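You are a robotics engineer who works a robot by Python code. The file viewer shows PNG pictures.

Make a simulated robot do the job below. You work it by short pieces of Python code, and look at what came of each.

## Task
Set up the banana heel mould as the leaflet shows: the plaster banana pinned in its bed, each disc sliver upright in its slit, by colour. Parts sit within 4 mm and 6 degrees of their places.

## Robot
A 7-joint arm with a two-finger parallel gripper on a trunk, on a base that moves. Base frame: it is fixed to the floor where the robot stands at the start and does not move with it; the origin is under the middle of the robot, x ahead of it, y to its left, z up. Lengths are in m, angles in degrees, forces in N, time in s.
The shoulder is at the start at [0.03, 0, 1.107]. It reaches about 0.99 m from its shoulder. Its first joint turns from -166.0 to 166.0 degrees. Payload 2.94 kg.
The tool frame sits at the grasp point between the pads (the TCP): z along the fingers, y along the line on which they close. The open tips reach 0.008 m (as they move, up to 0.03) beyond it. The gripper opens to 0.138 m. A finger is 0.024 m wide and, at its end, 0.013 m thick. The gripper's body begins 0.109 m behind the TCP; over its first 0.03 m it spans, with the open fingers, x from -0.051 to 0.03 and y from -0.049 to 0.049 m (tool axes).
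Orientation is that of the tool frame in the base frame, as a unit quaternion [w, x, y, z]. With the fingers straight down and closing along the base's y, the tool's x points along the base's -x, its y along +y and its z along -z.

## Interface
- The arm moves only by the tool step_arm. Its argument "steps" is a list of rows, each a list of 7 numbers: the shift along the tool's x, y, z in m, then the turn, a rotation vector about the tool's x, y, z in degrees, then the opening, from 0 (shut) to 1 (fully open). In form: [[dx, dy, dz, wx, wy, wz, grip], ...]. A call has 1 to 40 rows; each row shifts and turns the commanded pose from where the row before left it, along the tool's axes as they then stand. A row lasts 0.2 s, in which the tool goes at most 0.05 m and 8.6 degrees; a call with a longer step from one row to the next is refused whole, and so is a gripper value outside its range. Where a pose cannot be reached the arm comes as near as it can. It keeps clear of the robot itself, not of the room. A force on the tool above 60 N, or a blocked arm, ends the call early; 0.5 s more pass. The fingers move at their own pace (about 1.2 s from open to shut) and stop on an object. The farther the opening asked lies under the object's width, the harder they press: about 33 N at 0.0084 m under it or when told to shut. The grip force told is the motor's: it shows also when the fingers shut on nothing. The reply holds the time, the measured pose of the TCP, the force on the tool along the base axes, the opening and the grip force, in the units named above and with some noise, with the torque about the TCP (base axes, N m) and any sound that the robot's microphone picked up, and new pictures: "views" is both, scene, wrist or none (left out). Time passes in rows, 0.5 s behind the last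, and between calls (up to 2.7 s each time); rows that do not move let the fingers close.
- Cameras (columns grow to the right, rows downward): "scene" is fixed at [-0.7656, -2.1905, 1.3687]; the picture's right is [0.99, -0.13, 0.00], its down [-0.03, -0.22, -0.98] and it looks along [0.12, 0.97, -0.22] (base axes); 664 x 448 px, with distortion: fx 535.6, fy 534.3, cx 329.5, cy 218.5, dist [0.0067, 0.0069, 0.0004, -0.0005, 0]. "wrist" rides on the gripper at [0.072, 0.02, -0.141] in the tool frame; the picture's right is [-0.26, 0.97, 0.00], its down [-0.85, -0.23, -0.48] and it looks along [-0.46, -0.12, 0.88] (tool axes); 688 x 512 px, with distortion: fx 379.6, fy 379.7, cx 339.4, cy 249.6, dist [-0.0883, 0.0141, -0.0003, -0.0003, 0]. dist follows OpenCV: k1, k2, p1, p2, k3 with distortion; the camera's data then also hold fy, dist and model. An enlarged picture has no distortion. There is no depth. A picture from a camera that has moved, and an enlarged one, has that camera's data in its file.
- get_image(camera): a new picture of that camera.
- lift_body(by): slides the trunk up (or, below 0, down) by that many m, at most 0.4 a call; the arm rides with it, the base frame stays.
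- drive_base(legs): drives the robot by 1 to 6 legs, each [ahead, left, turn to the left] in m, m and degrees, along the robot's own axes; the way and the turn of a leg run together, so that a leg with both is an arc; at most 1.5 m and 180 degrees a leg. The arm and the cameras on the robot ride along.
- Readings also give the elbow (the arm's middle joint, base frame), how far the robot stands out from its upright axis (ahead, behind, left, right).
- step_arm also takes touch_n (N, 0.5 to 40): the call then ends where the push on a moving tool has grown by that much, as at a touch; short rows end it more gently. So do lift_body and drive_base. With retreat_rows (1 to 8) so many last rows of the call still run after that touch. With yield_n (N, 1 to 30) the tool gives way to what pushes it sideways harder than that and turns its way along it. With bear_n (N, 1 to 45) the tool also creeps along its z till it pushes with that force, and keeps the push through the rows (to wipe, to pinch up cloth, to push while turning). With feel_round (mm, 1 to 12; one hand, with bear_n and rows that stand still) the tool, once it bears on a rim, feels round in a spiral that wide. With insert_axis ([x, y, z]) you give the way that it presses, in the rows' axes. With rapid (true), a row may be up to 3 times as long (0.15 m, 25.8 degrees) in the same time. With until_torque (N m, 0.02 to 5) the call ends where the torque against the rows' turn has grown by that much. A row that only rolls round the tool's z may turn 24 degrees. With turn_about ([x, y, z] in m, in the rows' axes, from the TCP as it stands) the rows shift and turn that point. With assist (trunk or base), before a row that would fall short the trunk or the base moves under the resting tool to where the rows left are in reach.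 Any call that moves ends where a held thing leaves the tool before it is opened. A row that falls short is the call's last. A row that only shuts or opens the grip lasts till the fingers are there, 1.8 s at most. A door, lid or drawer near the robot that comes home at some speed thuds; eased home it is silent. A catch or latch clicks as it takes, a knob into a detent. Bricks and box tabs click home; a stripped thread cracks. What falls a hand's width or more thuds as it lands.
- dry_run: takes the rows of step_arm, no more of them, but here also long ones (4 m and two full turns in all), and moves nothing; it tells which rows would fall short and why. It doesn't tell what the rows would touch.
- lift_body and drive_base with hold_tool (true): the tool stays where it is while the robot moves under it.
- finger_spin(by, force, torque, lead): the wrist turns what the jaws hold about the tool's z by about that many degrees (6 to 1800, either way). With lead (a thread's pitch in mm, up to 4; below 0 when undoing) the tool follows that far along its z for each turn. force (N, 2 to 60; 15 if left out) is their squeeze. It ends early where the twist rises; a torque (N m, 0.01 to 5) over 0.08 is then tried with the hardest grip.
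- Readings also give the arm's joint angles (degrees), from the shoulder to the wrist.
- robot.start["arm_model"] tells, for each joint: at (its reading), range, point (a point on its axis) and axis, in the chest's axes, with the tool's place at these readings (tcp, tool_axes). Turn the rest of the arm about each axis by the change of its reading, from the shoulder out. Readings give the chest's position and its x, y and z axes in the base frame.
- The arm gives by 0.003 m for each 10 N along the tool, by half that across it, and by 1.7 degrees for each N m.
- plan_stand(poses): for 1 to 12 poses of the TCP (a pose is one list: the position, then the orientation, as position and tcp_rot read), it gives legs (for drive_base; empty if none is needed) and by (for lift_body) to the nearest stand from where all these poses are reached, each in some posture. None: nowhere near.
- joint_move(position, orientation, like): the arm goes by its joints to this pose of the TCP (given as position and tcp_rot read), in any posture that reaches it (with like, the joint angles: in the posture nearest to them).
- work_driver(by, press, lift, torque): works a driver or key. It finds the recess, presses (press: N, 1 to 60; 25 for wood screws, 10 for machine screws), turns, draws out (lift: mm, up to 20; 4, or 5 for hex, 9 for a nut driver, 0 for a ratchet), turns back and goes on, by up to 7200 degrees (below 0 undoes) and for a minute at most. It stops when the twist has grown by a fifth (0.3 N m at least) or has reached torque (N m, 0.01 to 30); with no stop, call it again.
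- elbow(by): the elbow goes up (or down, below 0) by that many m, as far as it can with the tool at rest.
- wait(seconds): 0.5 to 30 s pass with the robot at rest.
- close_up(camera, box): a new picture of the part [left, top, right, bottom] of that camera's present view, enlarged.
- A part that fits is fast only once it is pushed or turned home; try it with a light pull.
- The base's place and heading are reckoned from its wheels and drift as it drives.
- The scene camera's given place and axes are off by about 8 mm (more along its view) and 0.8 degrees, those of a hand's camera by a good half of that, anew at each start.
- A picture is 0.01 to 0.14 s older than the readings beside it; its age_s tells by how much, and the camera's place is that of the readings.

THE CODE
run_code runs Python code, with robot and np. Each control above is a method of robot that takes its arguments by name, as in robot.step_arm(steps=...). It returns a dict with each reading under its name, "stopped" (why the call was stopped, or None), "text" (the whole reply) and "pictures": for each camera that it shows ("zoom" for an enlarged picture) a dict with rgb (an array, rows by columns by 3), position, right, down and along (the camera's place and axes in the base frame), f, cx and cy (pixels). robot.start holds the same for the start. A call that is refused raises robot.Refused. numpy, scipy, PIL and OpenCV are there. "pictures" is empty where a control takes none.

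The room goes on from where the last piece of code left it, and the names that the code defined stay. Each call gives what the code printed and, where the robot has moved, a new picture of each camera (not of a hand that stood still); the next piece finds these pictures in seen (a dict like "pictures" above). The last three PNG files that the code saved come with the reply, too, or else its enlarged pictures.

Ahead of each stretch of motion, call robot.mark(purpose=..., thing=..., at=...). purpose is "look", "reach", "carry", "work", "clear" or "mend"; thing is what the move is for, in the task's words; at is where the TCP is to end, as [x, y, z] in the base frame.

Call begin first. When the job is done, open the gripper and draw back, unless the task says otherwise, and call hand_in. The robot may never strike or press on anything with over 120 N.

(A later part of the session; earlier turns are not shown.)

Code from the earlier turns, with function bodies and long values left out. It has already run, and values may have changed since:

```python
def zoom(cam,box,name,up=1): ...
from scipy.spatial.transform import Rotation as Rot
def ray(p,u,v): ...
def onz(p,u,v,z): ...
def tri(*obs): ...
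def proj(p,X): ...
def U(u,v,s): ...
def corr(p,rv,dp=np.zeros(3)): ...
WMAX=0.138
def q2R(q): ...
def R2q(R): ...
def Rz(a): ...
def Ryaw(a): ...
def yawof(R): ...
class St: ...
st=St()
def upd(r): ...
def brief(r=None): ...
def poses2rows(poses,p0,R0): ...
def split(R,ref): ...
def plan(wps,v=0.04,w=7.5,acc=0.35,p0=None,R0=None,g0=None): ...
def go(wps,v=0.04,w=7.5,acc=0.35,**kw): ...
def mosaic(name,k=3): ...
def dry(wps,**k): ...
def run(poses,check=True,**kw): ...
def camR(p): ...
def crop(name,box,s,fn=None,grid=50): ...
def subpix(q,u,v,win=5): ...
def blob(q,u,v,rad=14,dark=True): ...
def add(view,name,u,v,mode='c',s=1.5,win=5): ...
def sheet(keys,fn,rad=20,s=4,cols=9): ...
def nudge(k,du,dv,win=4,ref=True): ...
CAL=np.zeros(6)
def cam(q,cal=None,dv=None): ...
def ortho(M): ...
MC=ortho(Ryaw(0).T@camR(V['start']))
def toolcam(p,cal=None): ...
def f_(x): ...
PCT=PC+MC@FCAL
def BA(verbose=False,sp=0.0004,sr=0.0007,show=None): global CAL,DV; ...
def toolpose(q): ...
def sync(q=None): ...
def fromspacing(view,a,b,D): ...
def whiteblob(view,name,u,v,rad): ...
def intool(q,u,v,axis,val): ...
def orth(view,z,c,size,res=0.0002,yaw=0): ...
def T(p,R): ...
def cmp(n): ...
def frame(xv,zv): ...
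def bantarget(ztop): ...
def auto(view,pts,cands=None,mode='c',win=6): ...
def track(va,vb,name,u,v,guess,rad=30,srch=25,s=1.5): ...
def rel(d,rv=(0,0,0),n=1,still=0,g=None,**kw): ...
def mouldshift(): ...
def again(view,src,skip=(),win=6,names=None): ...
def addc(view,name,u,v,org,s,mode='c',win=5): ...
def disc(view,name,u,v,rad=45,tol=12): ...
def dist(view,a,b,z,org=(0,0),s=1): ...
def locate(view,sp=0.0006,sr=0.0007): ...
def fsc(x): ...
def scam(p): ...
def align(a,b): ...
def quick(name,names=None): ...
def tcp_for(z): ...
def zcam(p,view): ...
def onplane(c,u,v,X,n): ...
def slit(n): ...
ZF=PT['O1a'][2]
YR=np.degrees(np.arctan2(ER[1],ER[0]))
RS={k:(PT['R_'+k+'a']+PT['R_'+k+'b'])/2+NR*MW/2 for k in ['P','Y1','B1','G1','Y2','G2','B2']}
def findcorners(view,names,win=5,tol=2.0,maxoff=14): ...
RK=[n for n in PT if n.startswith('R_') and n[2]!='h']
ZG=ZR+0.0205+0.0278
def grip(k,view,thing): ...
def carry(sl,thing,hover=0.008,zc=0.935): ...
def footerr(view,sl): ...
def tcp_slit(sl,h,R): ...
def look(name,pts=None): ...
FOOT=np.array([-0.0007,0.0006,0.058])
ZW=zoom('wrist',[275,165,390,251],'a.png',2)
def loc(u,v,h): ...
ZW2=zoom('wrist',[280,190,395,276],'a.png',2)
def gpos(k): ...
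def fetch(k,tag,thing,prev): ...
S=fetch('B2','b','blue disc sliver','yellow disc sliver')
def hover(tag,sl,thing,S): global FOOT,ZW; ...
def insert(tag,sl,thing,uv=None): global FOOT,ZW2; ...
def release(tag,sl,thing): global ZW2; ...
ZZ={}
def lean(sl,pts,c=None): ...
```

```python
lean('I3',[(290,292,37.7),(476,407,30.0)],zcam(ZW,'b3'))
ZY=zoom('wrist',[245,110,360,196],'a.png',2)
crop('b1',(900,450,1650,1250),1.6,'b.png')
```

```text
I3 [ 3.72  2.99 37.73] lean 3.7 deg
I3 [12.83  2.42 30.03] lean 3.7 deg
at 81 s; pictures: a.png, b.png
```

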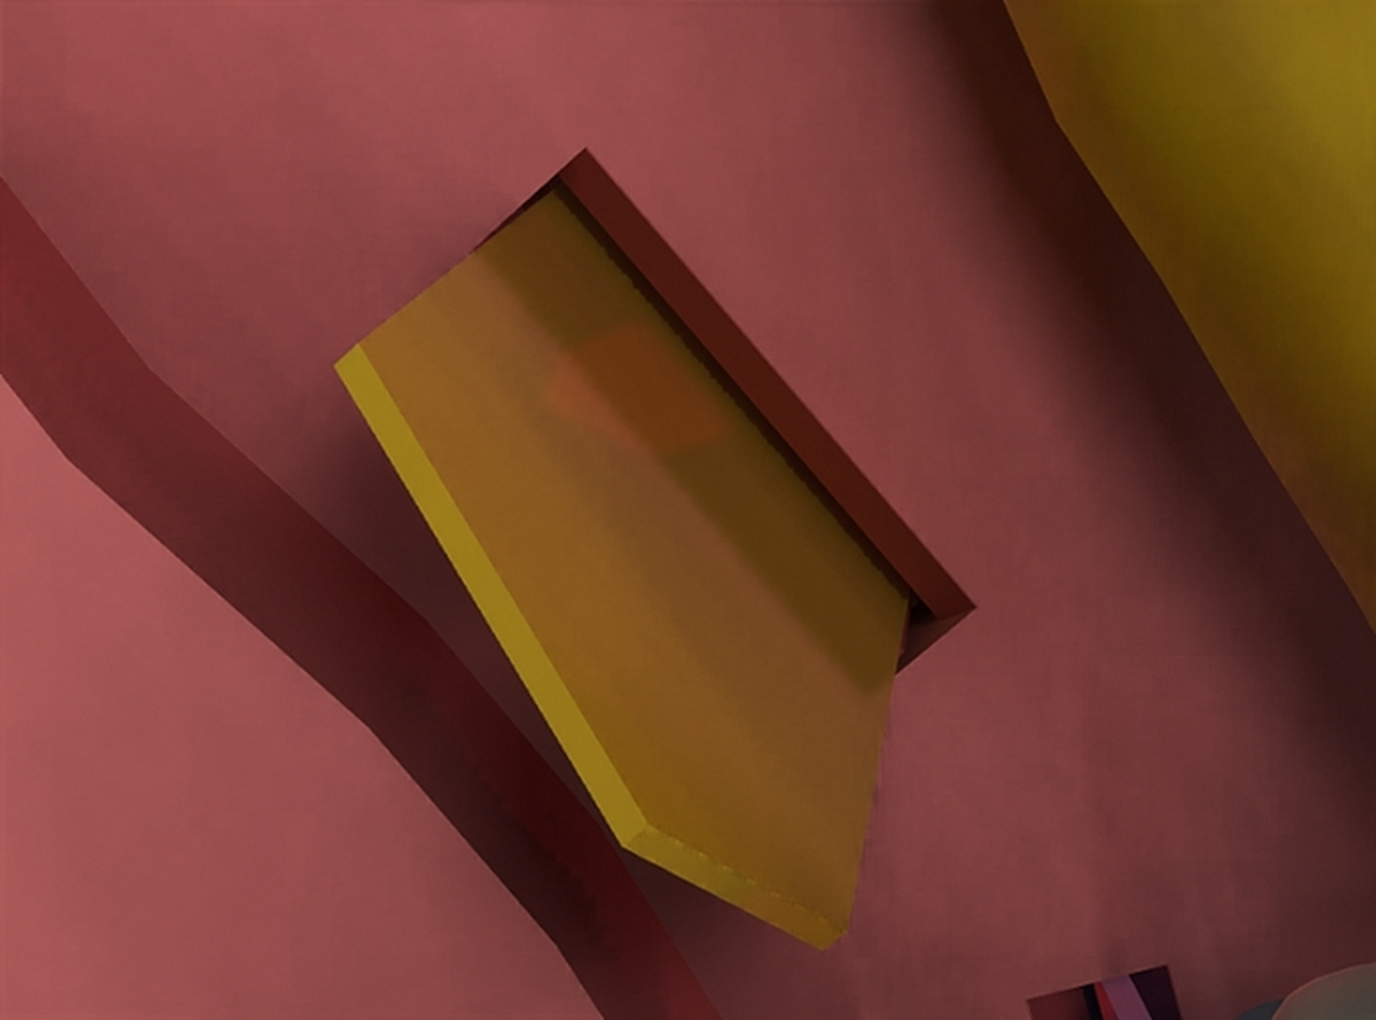

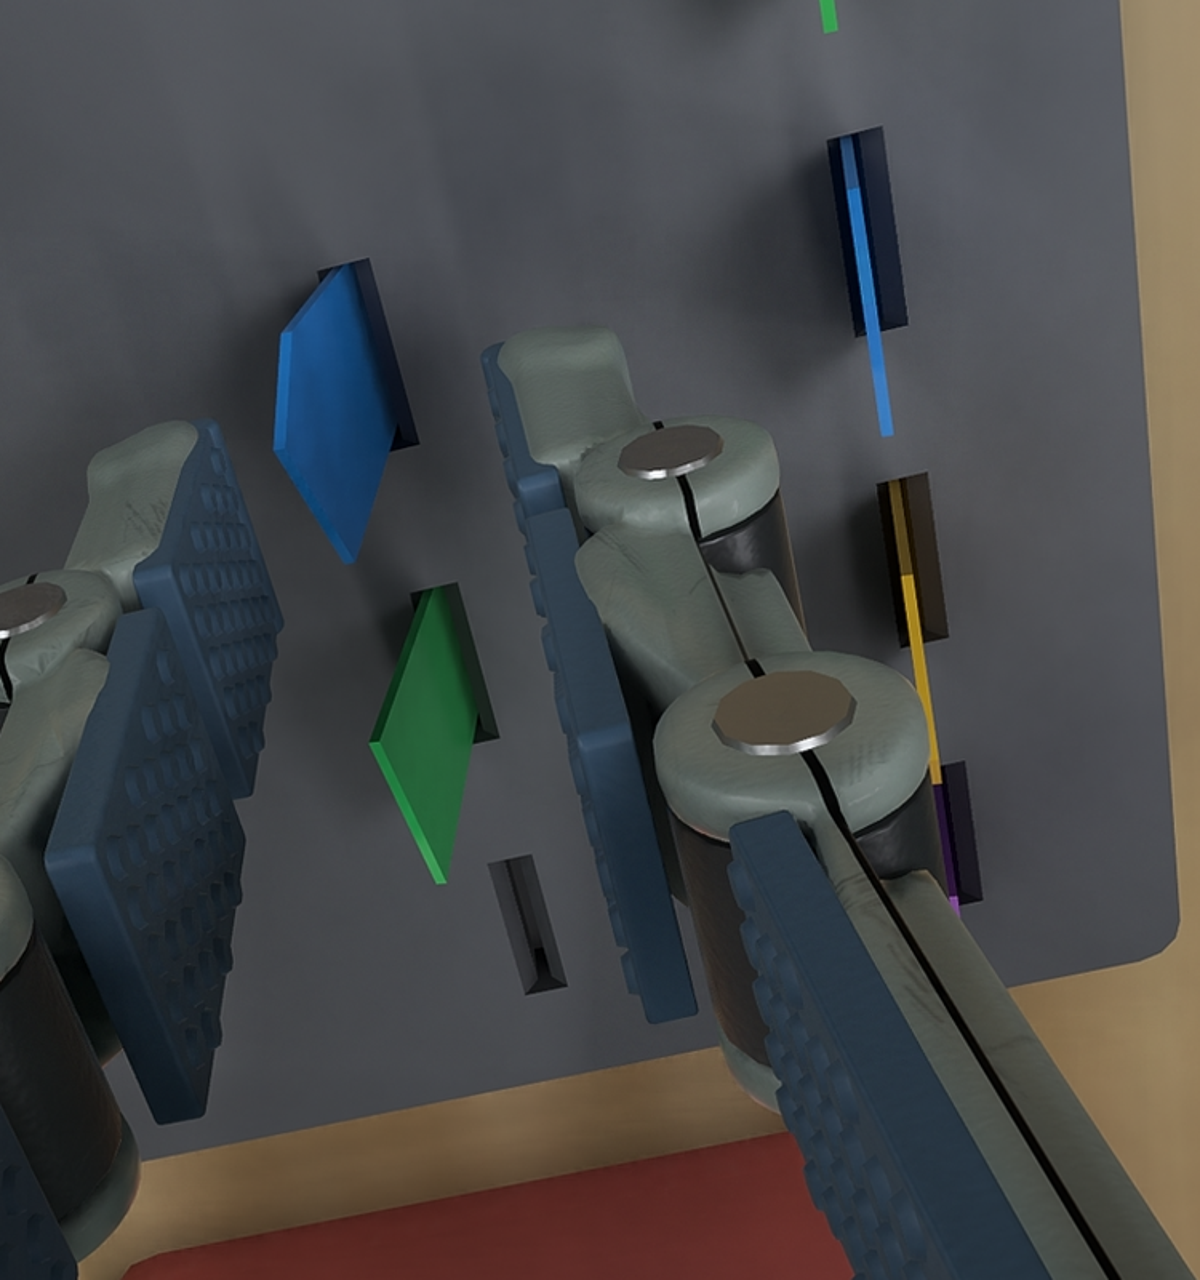

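```python
lean('I3',[(346,355,26.8),(635,836,37.7),(836,940,30.0)],zcam(ZY,'b5'))
FOOT=np.array([-0.0006,0.0006,FOOT[2]])
d=footerr('b5','I2');ce,e,L,_=slit('I2');n=np.array([e[1],-e[0],0])
robot.mark(purpose='mend',thing='blue disc sliver',at=list(map(float,st.cp-e*d[0]-n*d[1])))
r=rel(-e*d[0]*0.5-n*d[1]+[0,0,0.0005],still=1)
look('b6');d=footerr('b6','I2');ZW2=zoom('wrist',[275,180,400,273],'a.png',2);ZZ['I2']=zcam(ZW2,'b6')
```

```text
I3 [-13.79   2.75  26.83] lean 4.6 deg
I3 [ 3.8   3.59 37.73] lean 4.5 deg
I3 [12.81  2.85 30.03] lean 4.4 deg
foot vs slit: along -2.48 across 1.79 height -9.65 mm; yaw 0.07; lean along 0.05 across -0.37
t 81.2 pos [0.4713, 0.0149, 0.8752] yaw 92.59 z [ 0.0043 -0.0013 -1.    ] F [0.5, 0.0, -0.1] T [-0.01, 0.01, 0.0] w 0.0161 gf 0.1 stop None
   q [34.2, 36.9, 45.1, 114.5, -38.0, 44.0, -58.9] chest [-0.0005, 0.0005, 1.1058]
   rows 2 err mm [ 0.1253  0.8856 -0.6706] ["joints allow a turn about the tool's z of: [310.0, -130.0]"]
mosaic b6 pose spread [0. 0. 0.] 4.440892098500626e-16 
b6 corners 24 offset [-0.7 -0.6]
locate b6 24 rms 0.33 dv [ 0.01 -0.13  0.6 ] [-0.015  0.009 -0.048] tool-cmd mm [-0.2   1.15  0.62] [-0.04 -0.04  0.02]
foot vs slit: along -0.12 across -0.11 height -8.54 mm; yaw 0.09; lean along 0.09 across -0.41
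at 81 s; pictures: scene, wrist, a.png
```

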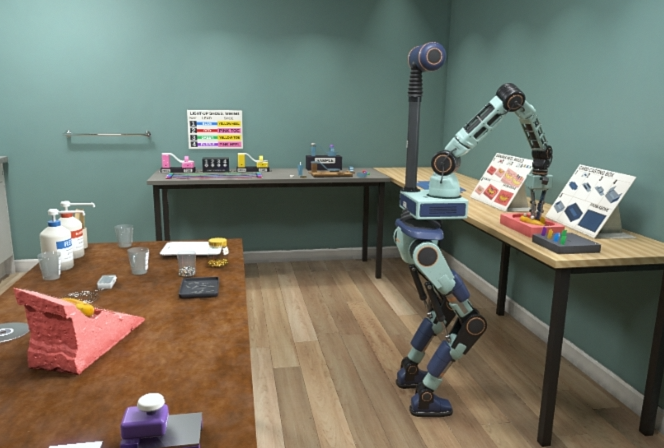

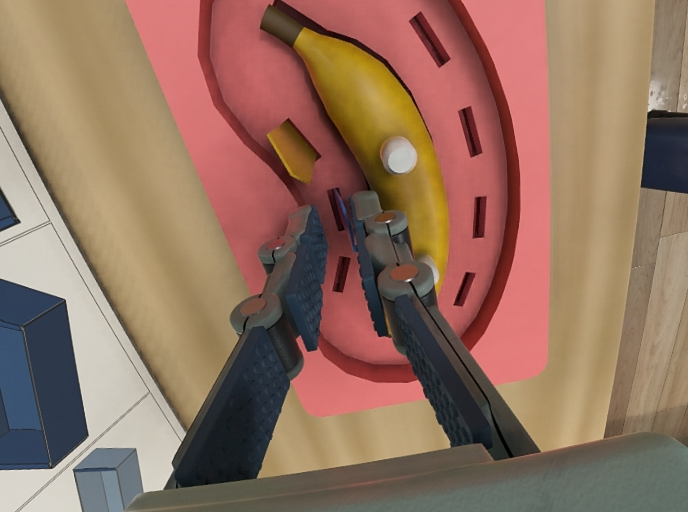

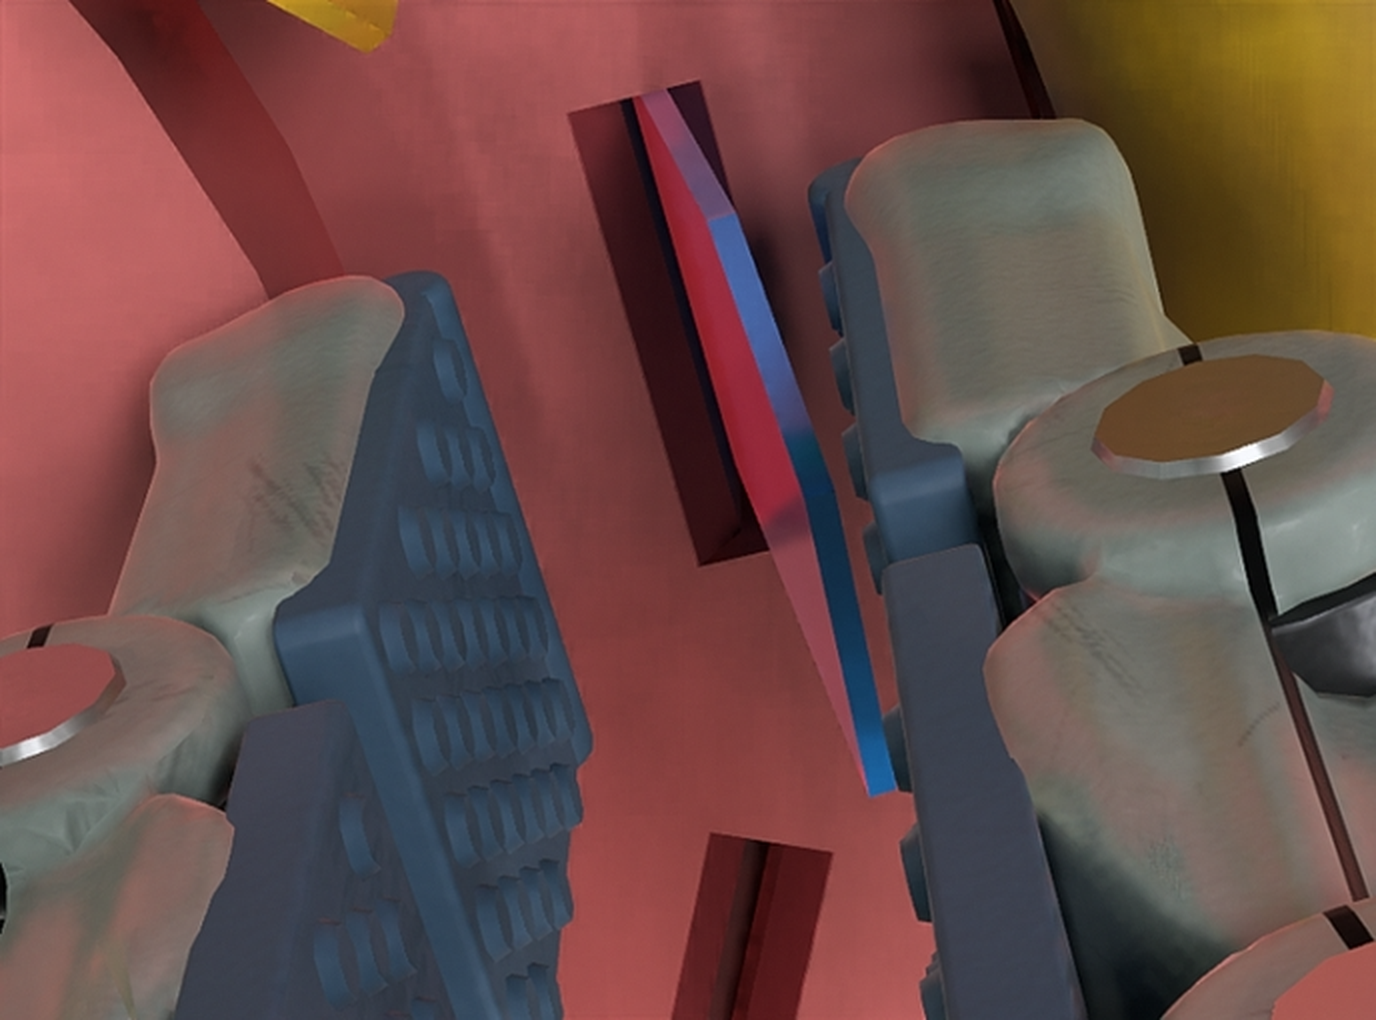

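```python
lean('I2',[(721,217,24.3),(818,494,36.8),(882,794,25.8)])
r=run([(st.cp,st.cR,0.0)]*2)
look('b7');d=footerr('b7','I2');ZW2=zoom('wrist',[275,160,390,246],'a.png',2);ZZ['I2']=zcam(ZW2,'b7')
```

```text
I2 [-14.22  -4.95  24.33] lean -9.4 deg
I2 [-6.6  -6.9  36.83] lean -9.3 deg
I2 [13.12 -5.08 25.83] lean -9.2 deg
t 82.2 pos [0.4713, 0.0148, 0.8751] yaw 92.59 z [ 0.0043 -0.0013 -1.    ] F [0.3, -1.4, -0.7] T [-0.01, 0.0, -0.01] w 0.001 gf 28.7 stop None
   q [34.2, 36.9, 45.1, 114.5, -38.0, 44.0, -58.9] chest [-0.0004, 0.0004, 1.1058]
   rows 2 err mm [ 0.1253  0.7856 -0.7706] ['mean force: [0.02, -0.08, -0.07]', "joints allow a turn about the tool's z of: [310.0, -130.0]"]
mosaic b7 pose spread [0. 0. 0.] 4.440892098500626e-16 
b7 corners 19 offset [ 0.6 -0.1]
locate b7 19 rms 0.33 dv [ 0.   -0.1   0.67] [-0.012  0.002 -0.043] tool-cmd mm [-0.14  1.09  0.59] [-0.03 -0.04  0.03]
foot vs slit: along -0.18 across -0.05 height -8.56 mm; yaw 0.09; lean along 0.09 across -0.41
at 82 s; pictures: scene, wrist, a.png
```

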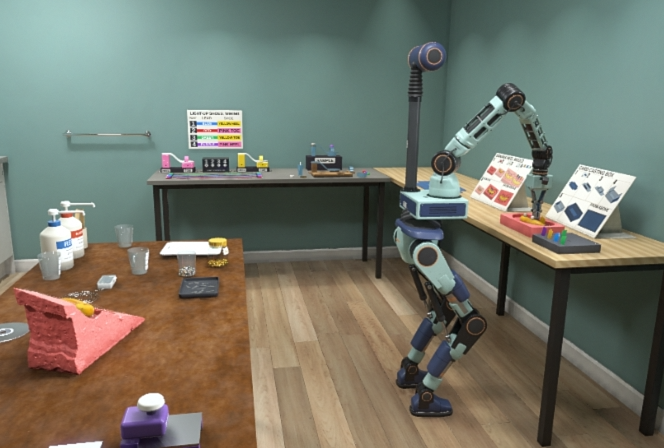

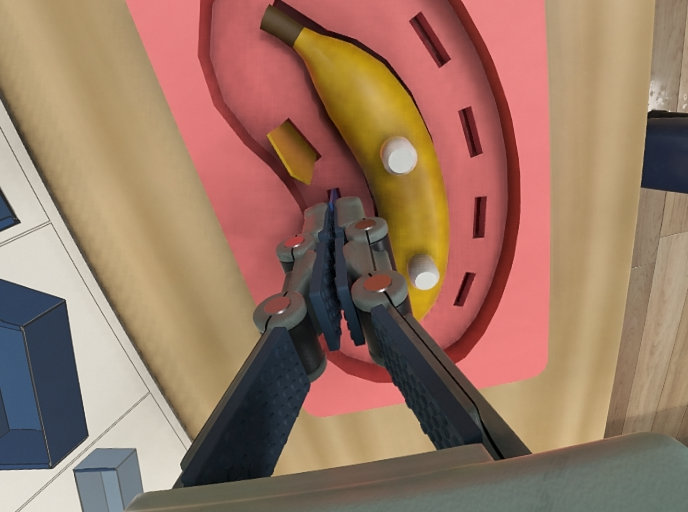

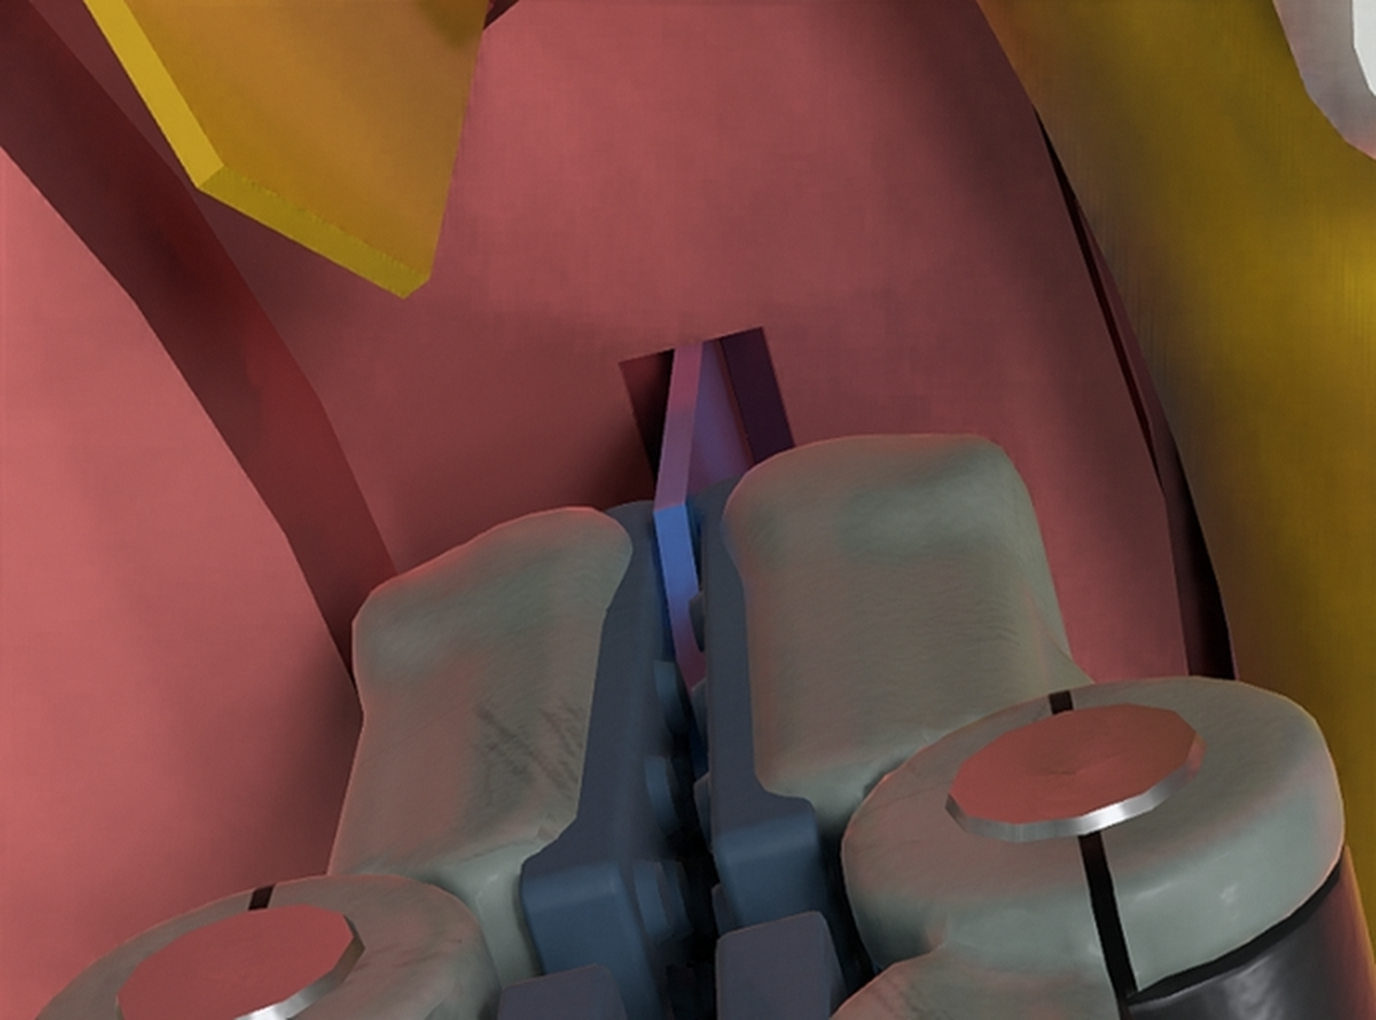

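```python
lean('I2',[(689,345,0),(670,509,24.3),(619,361,0),(763,326,0)])
r=run([(st.cp,st.cR,0.020/WMAX)]*2)
look('b8');d=footerr('b8','I2');ZW2=zoom('wrist',[275,180,400,273],'a.png',2);ZZ['I2']=zcam(ZW2,'b8')
```

```text
I2 [-12.14  -0.05   0.03] lean -0.7 deg
I2 [-13.98  -0.27  24.33] lean -0.5 deg
I2 [-12.22   3.09   0.03] lean 37.1 deg
I2 [-12.15  -3.39   0.03] lean -39.9 deg
t 83.0 pos [0.4702, 0.0148, 0.8751] yaw 92.59 z [ 0.0043 -0.0013 -1.    ] F [0.1, 0.5, 0.4] T [0.01, 0.02, -0.02] w 0.0202 gf 0.1 stop None
   q [34.2, 37.0, 45.0, 114.5, -38.0, 43.9, -58.8] chest [-0.0004, 0.0004, 1.1058]
   rows 2 err mm [-0.9747  0.7856 -0.7706] ['mean force: [0.05, -0.21, 0.27]', "joints allow a turn about the tool's z of: [310.0, -130.0]"]
mosaic b8 pose spread [0. 0. 0.] 3.3306690738754696e-16 
b8 corners 16 offset [-1.  1.]
locate b8 16 rms 0.44 dv [-0.27 -0.6   0.73] [-0.005  0.018 -0.042] tool-cmd mm [-0.03  1.11 -0.07] [-0.03  0.03  0.07]
foot vs slit: along -0.16 across -0.01 height -9.22 mm; yaw 0.13; lean along 0.08 across -0.34
at 83 s; pictures: scene, wrist, a.png
```

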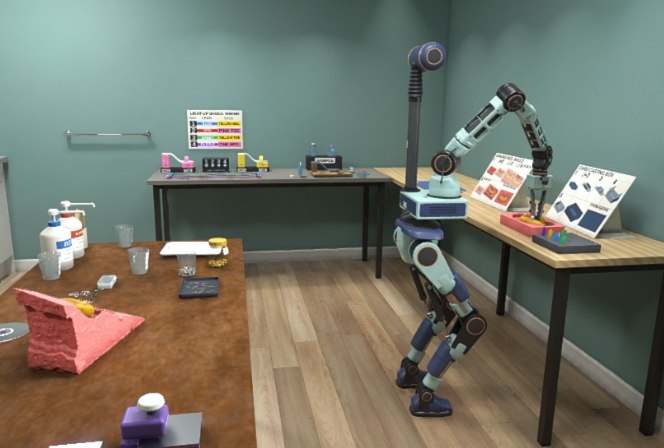

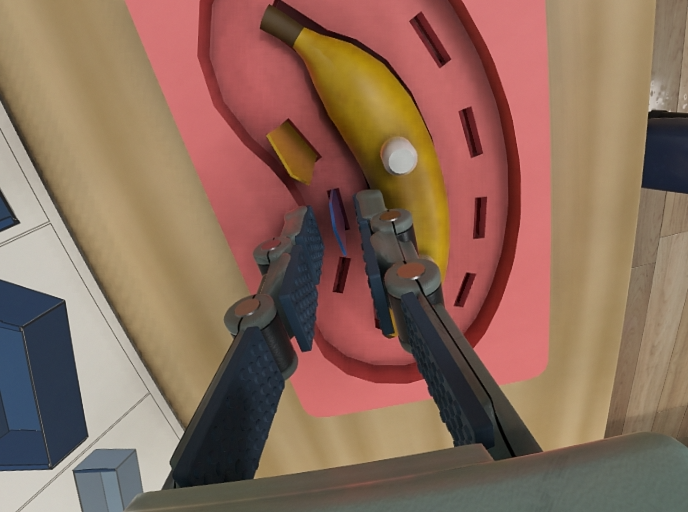

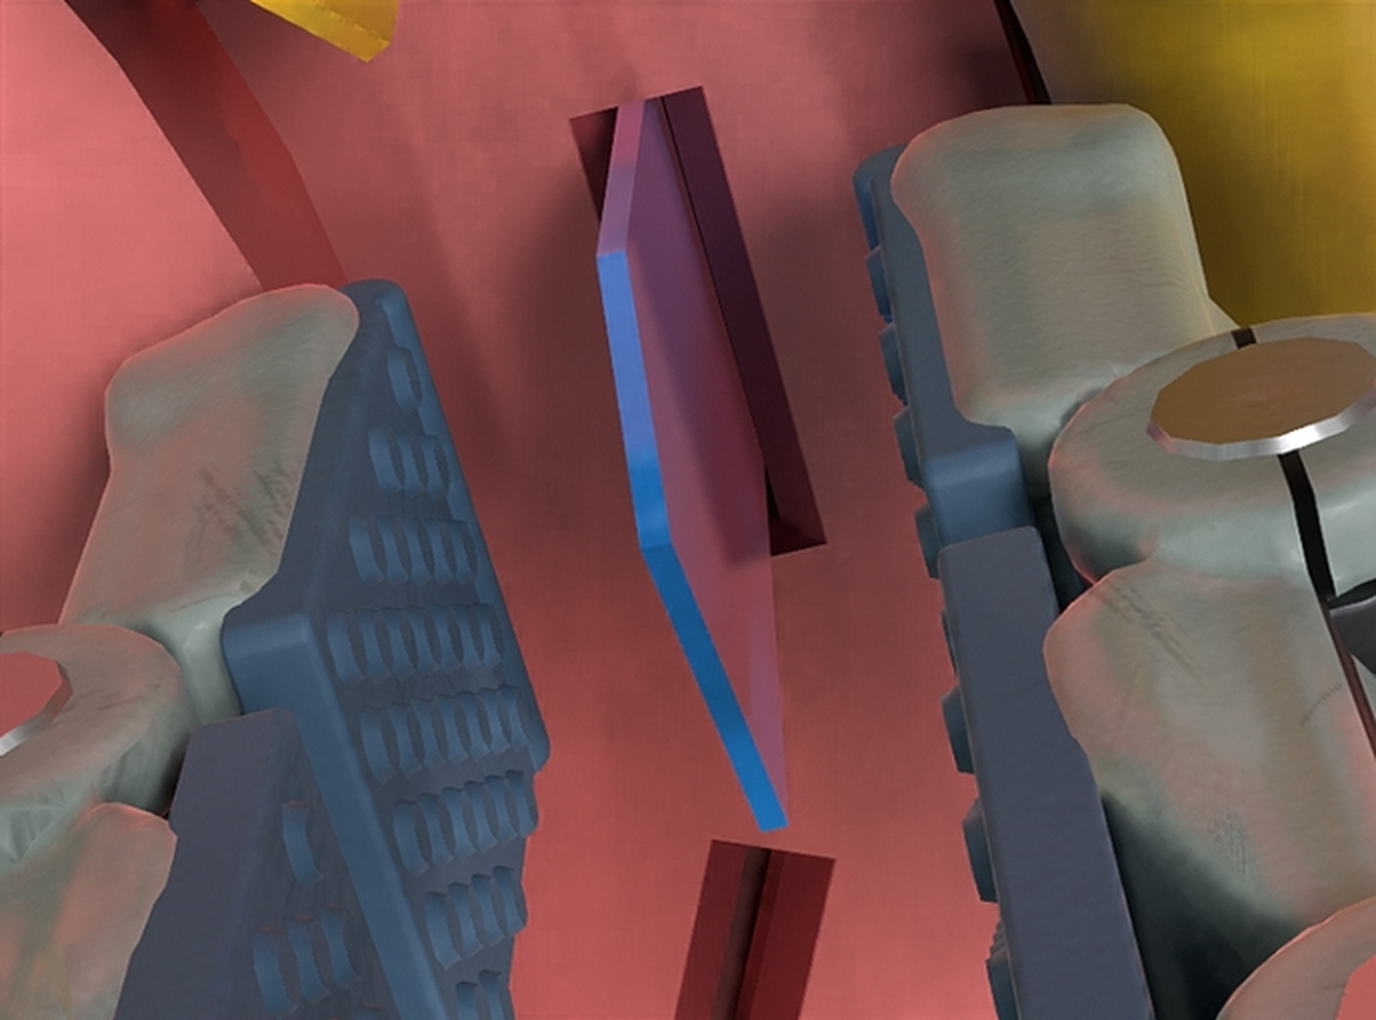

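```python
lean('I2',[(611,253,24.3),(655,545,36.8),(774,829,25.8)])
sync('b8');ZG+=0.0005
def fetch(k,tag,thing):
    P0=st.cp.copy();y0=yawof(st.cR);G=gpos(k)
    robot.mark(purpose='reach',thing=thing,at=list(map(float,G)))
    mid=(P0+G)/2;mid[2]=0.925
    ps=plan([(P0+[0,0,0.03],y0,0.021),(mid,(y0+YR)/2,0.026),(G+[0,0,0.037],YR,0.028),(G+[0,0,0.023],YR,0.028)],acc=0.25)
    run(ps+[ps[-1]])
    look(tag+'1',RK)
    r=grip(k,tag+'1',thing)
    look(tag+'2',RK)
    p2,R2=toolpose(tag+'2');S=R2.T@(RS[k]-p2);print('slot centre in tool',S)
    assert 0.0005<r['width']<0.003
    return S
S=fetch('G2','c','green disc sliver')
hover('c','I1','green disc sliver',S)
SP=zoom('scene',[490,190,590,257],'b.png',1.5)
```

```text
I2 [-14.15  -0.05  24.33] lean -0.1 deg
I2 [-6.45 -0.02 36.83] lean -0.0 deg
I2 [13.21  0.01 25.83] lean 0.0 deg
sync: pose [0.4711 0.0151 0.8758] yaw 92.67 z [ 0.0059 -0.0012 -1.    ] off cmd mm [-0.03  1.11 -0.07] off reading [0.95 0.32 0.7 ]
t 85.7 pos [0.4398, -0.2548, 0.9016] yaw 92.51 z [ 0.0002 -0.0085 -1.    ] F [0.4, -0.6, -0.3] T [0.0, 0.02, 0.03] w 0.0266 gf 0.0 stop None
   q [65.8, 38.9, 45.2, 105.1, -35.4, 51.1, -96.2] chest [-0.0005, 0.0004, 1.1058]
   rows 12 err mm [-2.7807 -0.9122 -0.248 ] ["joints allow a turn about the tool's z of: [340.0, -100.0]"]
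mosaic c1 pose spread [0. 0. 0.] 3.3306690738754696e-16 
c1 corners 13 offset [ 2.1 -2.4]
locate c1 13 rms 0.51 dv [ 0.34  0.32 -0.13] [ 0.006  0.002 -0.003] tool-cmd mm [-2.62  0.03 -0.21] [-0.22  0.02  0.16]
sync: pose [ 0.44   -0.2539  0.9016] yaw 92.60 z [-0.0003 -0.0039 -1.    ] off cmd mm [-2.62  0.03 -0.21] off reading [0.16 0.94 0.04]
t 88.0 pos [0.4428, -0.2531, 0.8797] yaw 92.43 z [-0.0057  0.0027 -1.    ] F [-1.9, -0.2, -0.2] T [0.0, 0.09, 0.01] w 0.0011 gf 28.3 stop None
   q [64.2, 41.5, 43.4, 104.6, -36.8, 49.4, -95.1] chest [-0.0005, 0.0004, 1.1058]
   rows 6 err mm [0.2193 0.7878 0.852 ] ['mean force: [-1.86, -0.32, -0.04]', "joints allow a turn about the tool's z of: [340.0, -100.0]"]
mosaic c2 pose spread [0. 0. 0.] 3.3306690738754696e-16 
c2 corners 10 offset [ 6.7 -2. ]
locate c2 10 rms 0.54 dv [ 1.16  0.04 -0.07] [ 0.007 -0.006  0.013] tool-cmd mm [1.11 0.47 0.8 ] [0.25 0.2  0.02]
slot centre in tool [0.0006 0.0016 0.0496]
t 91.4 pos [0.4809, 0.0572, 0.8949] yaw 67.32 z [-0.0039  0.0022 -1.    ] F [-0.6, -0.2, 1.3] T [-0.01, -0.01, 0.02] w 0.0011 gf 28.3 stop None
   q [26.0, 35.1, 41.9, 110.6, -31.6, 46.7, -34.2] chest [-0.0004, 0.0004, 1.1061]
   rows 16 err mm [2.9365 1.7201 1.7785] ["joints allow a turn about the tool's z of: [280.0, -160.0]"]
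mosaic c3 pose spread [0. 0. 0.] 2.220446049250313e-16 
c3 corners 11 offset [ 5. -8.]
locate c3 11 rms 0.31 dv [ 1.41  0.83 -0.4 ] [ 0.005 -0.01  -0.003] tool-cmd mm [4.03 2.07 2.74] [0.1  0.25 0.12]
foot vs slit: along 2.91 across 2.04 height 8.41 mm; yaw 0.12; lean along 0.00 across 0.27
foot corner expected at [691.4415 573.1836]
at 91 s; pictures: scene, wrist, a.png, b.png
```

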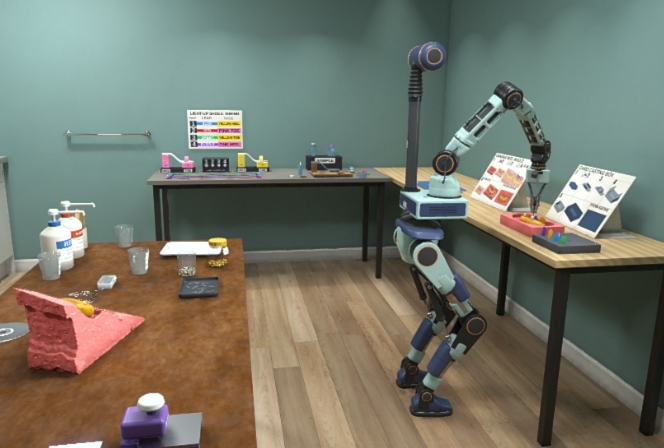

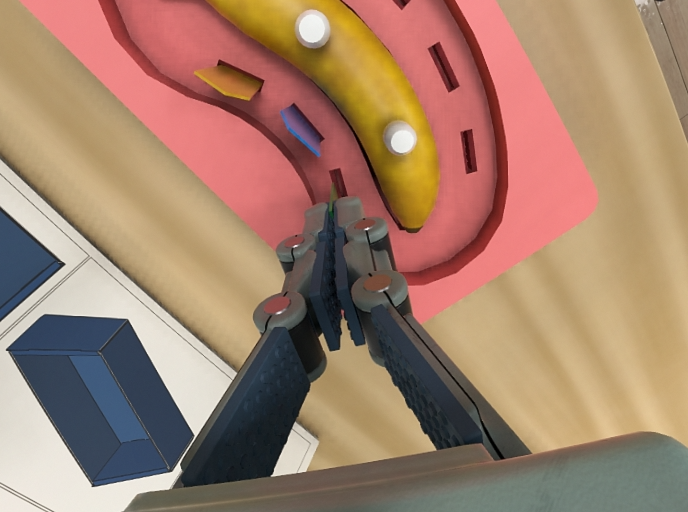

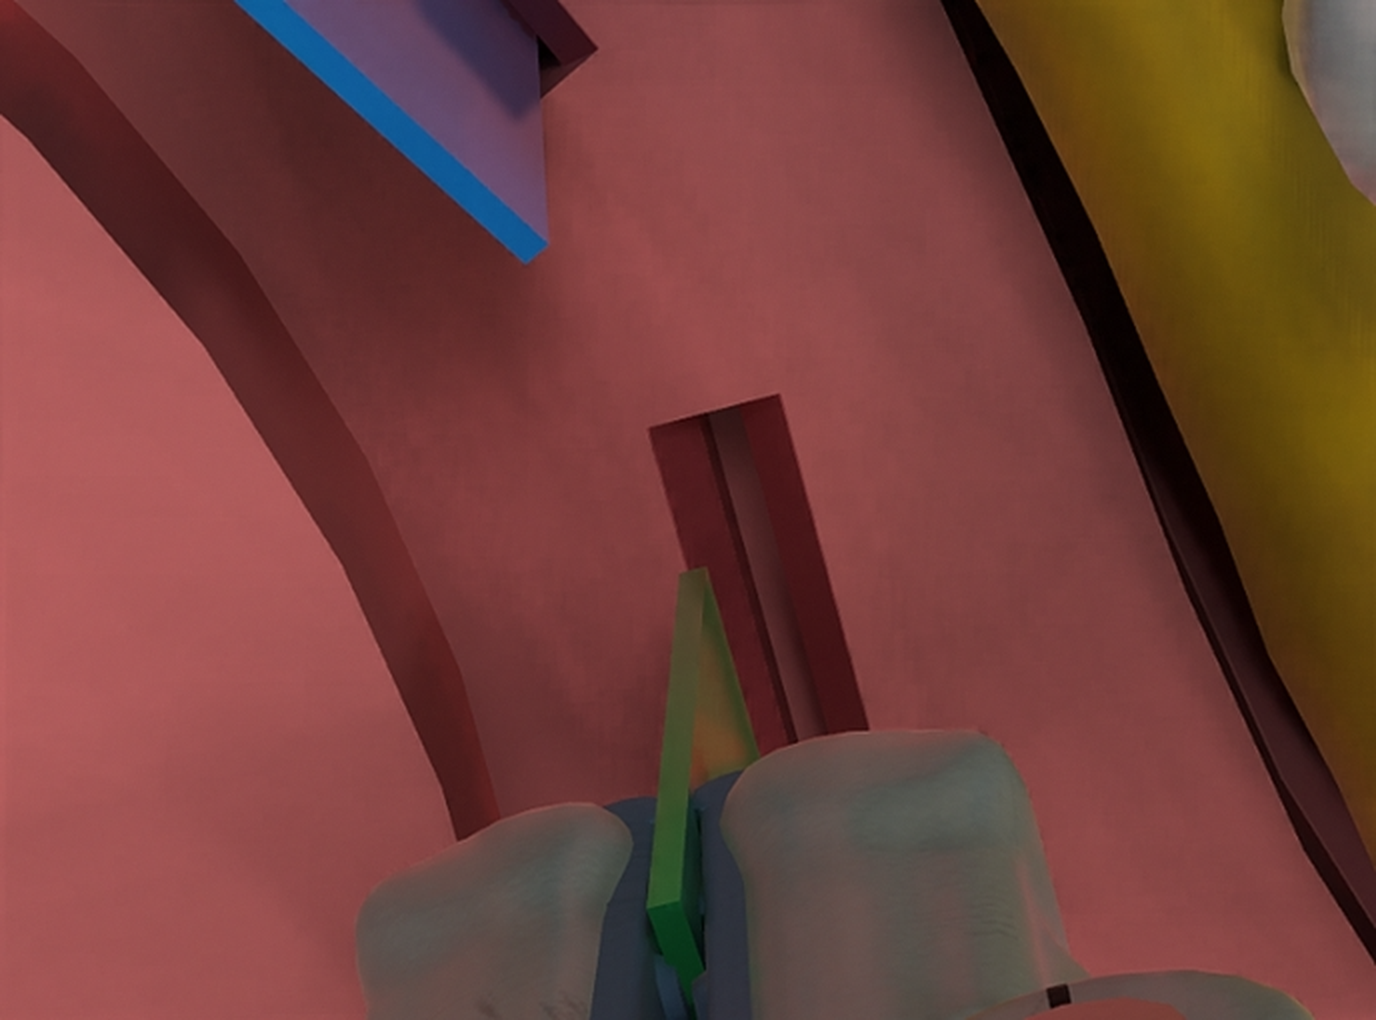

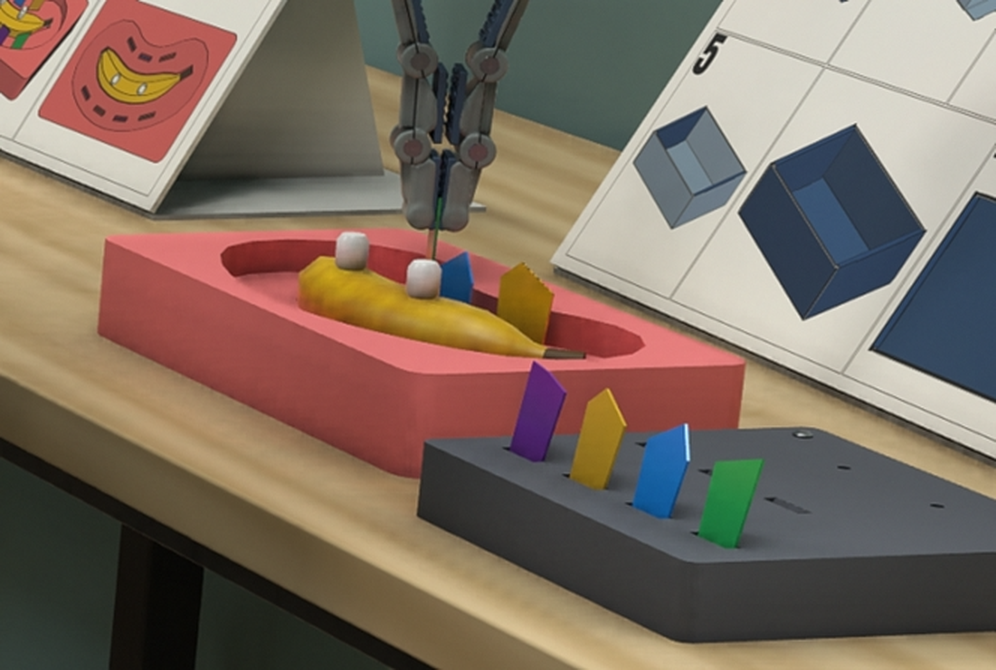

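```python
def setfoot(uv):
    global FOOT
    X=intool(ZW,*U(*uv,2),2,FOOT[2]-0.0018);FOOT=np.array([X[0]-0.0109,X[1],FOOT[2]]);print('FOOT',FOOT)
def meanF():
    return np.array(st.r.get('mean force',st.r['ft_force']))
def lower(view,new,sl,hs,gain=(0.85,0.65),still=2,tilt=0.0,useF=False,**kw):
    d=footerr(view,sl);ce,e,L,_=slit(sl);n=np.array([e[1],-e[0],0])
    err=e*d[0]+n*d[1]
    if useF:
        F=meanF();F[2]=0
        if np.linalg.norm(F)>0.7: err=err-F*0.0004
    sync(view);c=-err*np.array([gain[0],gain[1],0])
    R=Rot.from_rotvec(Rot.from_matrix(align(st.cR[:,2],[0,0,-1])).as_rotvec()*tilt).as_matrix()@st.cR
    P0=st.cp+c+st.cR@FOOT-R@FOOT
    ps=[(P0+[0,0,h-d[2]],R,0) for h in hs]
    run(ps+[ps[-1]]*still,**kw);look(new);return footerr(new,sl)
setfoot((693,570))
d=lower('c3','c4','I1',[0.005,0.002],still=1)
zoom('wrist',[275,135,390,221],'a.png',1);
```

```text
FOOT [0.0007 0.0007 0.0594]
foot vs slit: along 2.79 across 1.93 height 8.41 mm; yaw 0.12; lean along 0.00 across 0.27
sync: pose [0.482  0.0575 0.8959] yaw 67.44 z [-0.0043  0.0017 -1.    ] off cmd mm [4.03 2.07 2.74] off reading [1.09 0.35 0.96]
t 92.2 pos [0.4794, 0.0541, 0.8862] yaw 67.00 z [-0.0055  0.0011 -1.    ] F [0.1, -0.4, -0.2] T [0.0, 0.0, -0.01] w 0.0011 gf 27.8 stop None
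   q [26.0, 35.5, 41.1, 111.5, -32.1, 45.4, -33.6] chest [-0.0003, 0.0004, 1.1061]
   rows 3 err mm [-0.1607 -2.2599 -3.2559] ["joints allow a turn about the tool's z of: [280.0, -160.0]"]
mosaic c4 pose spread [0. 0. 0.] 3.3306690738754696e-16 
c4 corners 16 offset [-0.7  2.3]
locate c4 16 rms 0.69 dv [-0.38 -0.34  0.14] [-0.014  0.003 -0.013] tool-cmd mm [-0.77 -2.45 -1.66] [ 0.11  0.02 -0.42]
foot vs slit: along -1.70 across 0.31 height 0.34 mm; yaw -0.30; lean along -0.09 across 0.33
at 92 s; pictures: scene, wrist, a.png
```

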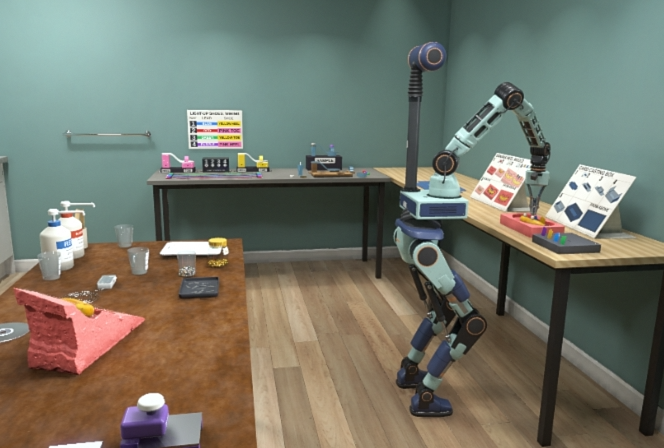

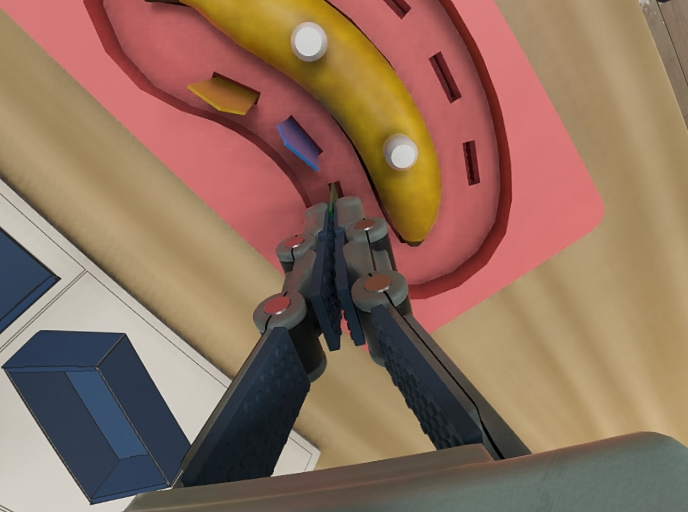

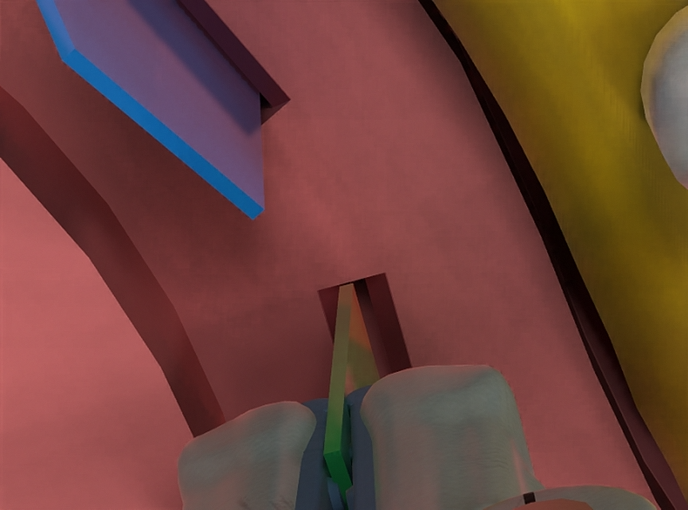

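```python
robot.mark(purpose='work',thing='green disc sliver',at=list(map(float,tcp_slit('I1',-0.01,st.cR))))
d=lower('c4','c5','I1',[-0.001,-0.0035,-0.006],gain=(0.9,0.65),touch_n=4)
zoom('wrist',[275,135,390,221],'a.png',1);
```

```text
foot vs slit: along -1.70 across 0.31 height 0.34 mm; yaw -0.30; lean along -0.09 across 0.33
sync: pose [0.4788 0.0539 0.8878] yaw 67.02 z [-0.0046  0.0037 -1.    ] off cmd mm [-0.77 -2.45 -1.66] off reading [-0.61 -0.19  1.6 ]
t 93.3 pos [0.4791, 0.0558, 0.8814] yaw 66.90 z [-0.0055  0.0011 -1.    ] F [-0.5, 0.4, -0.5] T [0.0, 0.01, -0.01] w 0.0011 gf 28.5 stop None
   q [25.3, 36.1, 40.6, 111.5, -32.7, 44.7, -33.0] chest [-0.0005, 0.0004, 1.1061]
   rows 5 err mm [-0.0153  0.7913 -0.0559] ['mean force: [-0.07, -0.08, -0.35]', "joints allow a turn about the tool's z of: [280.0, -160.0]"]
mosaic c5 pose spread [0. 0. 0.] 2.220446049250313e-16 
c5 corners 17 offset [-2.6 -7.1]
locate c5 17 rms 0.47 dv [0.33 1.17 0.16] [ 0.004 -0.009  0.04 ] tool-cmd mm [-0.12  0.49  0.53] [-0.07  0.06 -0.05]
foot vs slit: along -0.25 across -0.13 height -5.46 mm; yaw -0.35; lean along -0.00 across 0.35
at 93 s; pictures: scene, wrist, a.png
```

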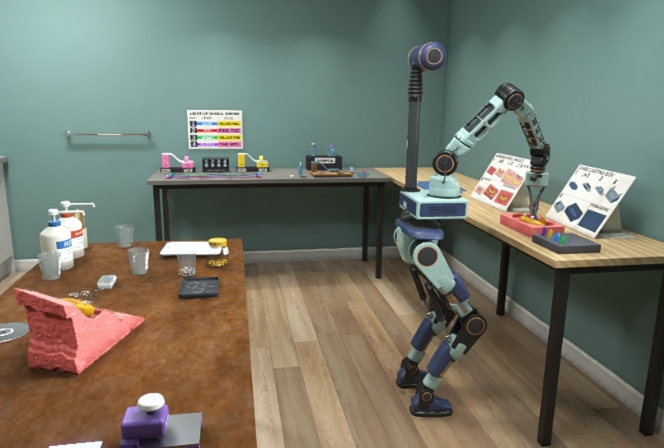

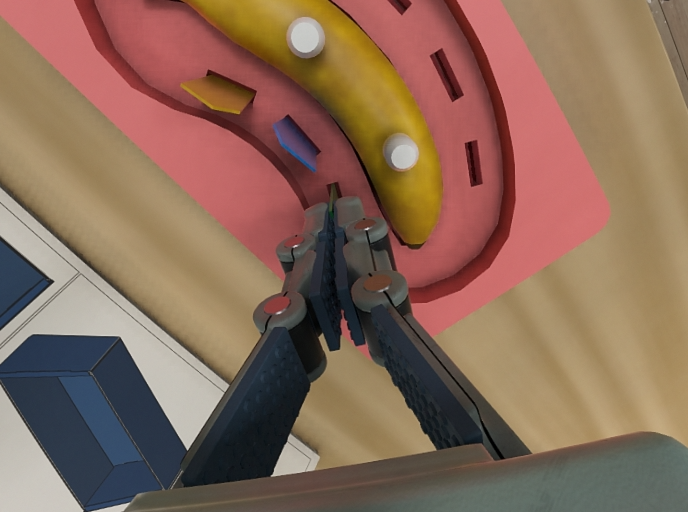

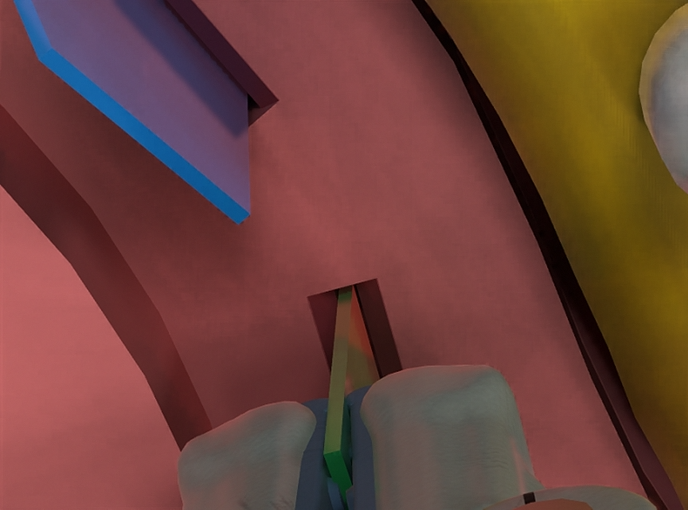

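```python
def letgo(name,sl,thing):
    global ZW2
    robot.mark(purpose='clear',thing=thing,at=list(map(float,st.cp+[0,0,0.03])))
    run([(st.cp,st.cR,0.020/WMAX)])
    look(name);footerr(name,sl);ZW2=zoom('wrist',[275,180,400,273],'a.png',2);ZZ[sl]=zcam(ZW2,name)
def good(d): return abs(d[1])<0.0003 and abs(d[0])<0.0009 and d[2]<-0.0093 and np.linalg.norm(meanF()[:2])<1.0
d=lower('c5','c6','I1',[-0.0075,-0.009,-0.0104],gain=(0.8,0.5))
if good(d): letgo('c7','I1','green disc sliver')
else: zoom('wrist',[275,135,390,221],'a.png',1)
```

```text
foot vs slit: along -0.25 across -0.13 height -5.46 mm; yaw -0.35; lean along -0.00 across 0.35
sync: pose [0.479  0.0555 0.882 ] yaw 66.97 z [-0.0057  0.0024 -1.    ] off cmd mm [-0.12  0.49  0.53] off reading [-0.1  -0.3   0.59]
t 94.4 pos [0.479, 0.0551, 0.8761] yaw 67.00 z [-0.0055  0.0011 -1.    ] F [-0.3, -0.3, 2.3] T [0.0, -0.01, -0.01] w 0.0011 gf 28.0 stop None
   q [24.8, 36.5, 40.1, 111.7, -33.1, 44.2, -32.5] chest [-0.0005, 0.0003, 1.1062]
   rows 5 err mm [-0.1718 -0.4864 -0.9544] ['mean force: [0.63, -0.36, 1.89]', "joints allow a turn about the tool's z of: [280.0, -160.0]"]
mosaic c6 pose spread [0. 0. 0.] 2.220446049250313e-16 
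c6 corners 16 offset [4.7 1.1]
locate c6 16 rms 0.62 dv [ 0.44 -0.57 -0.73] [-0.013 -0.006 -0.018] tool-cmd mm [-0.54  0.79  1.02] [-0.04 -0.15  0.04]
foot vs slit: along 0.44 across -0.65 height -9.38 mm; yaw -0.31; lean along -0.02 across 0.20
at 94 s; pictures: scene, wrist, a.png
```

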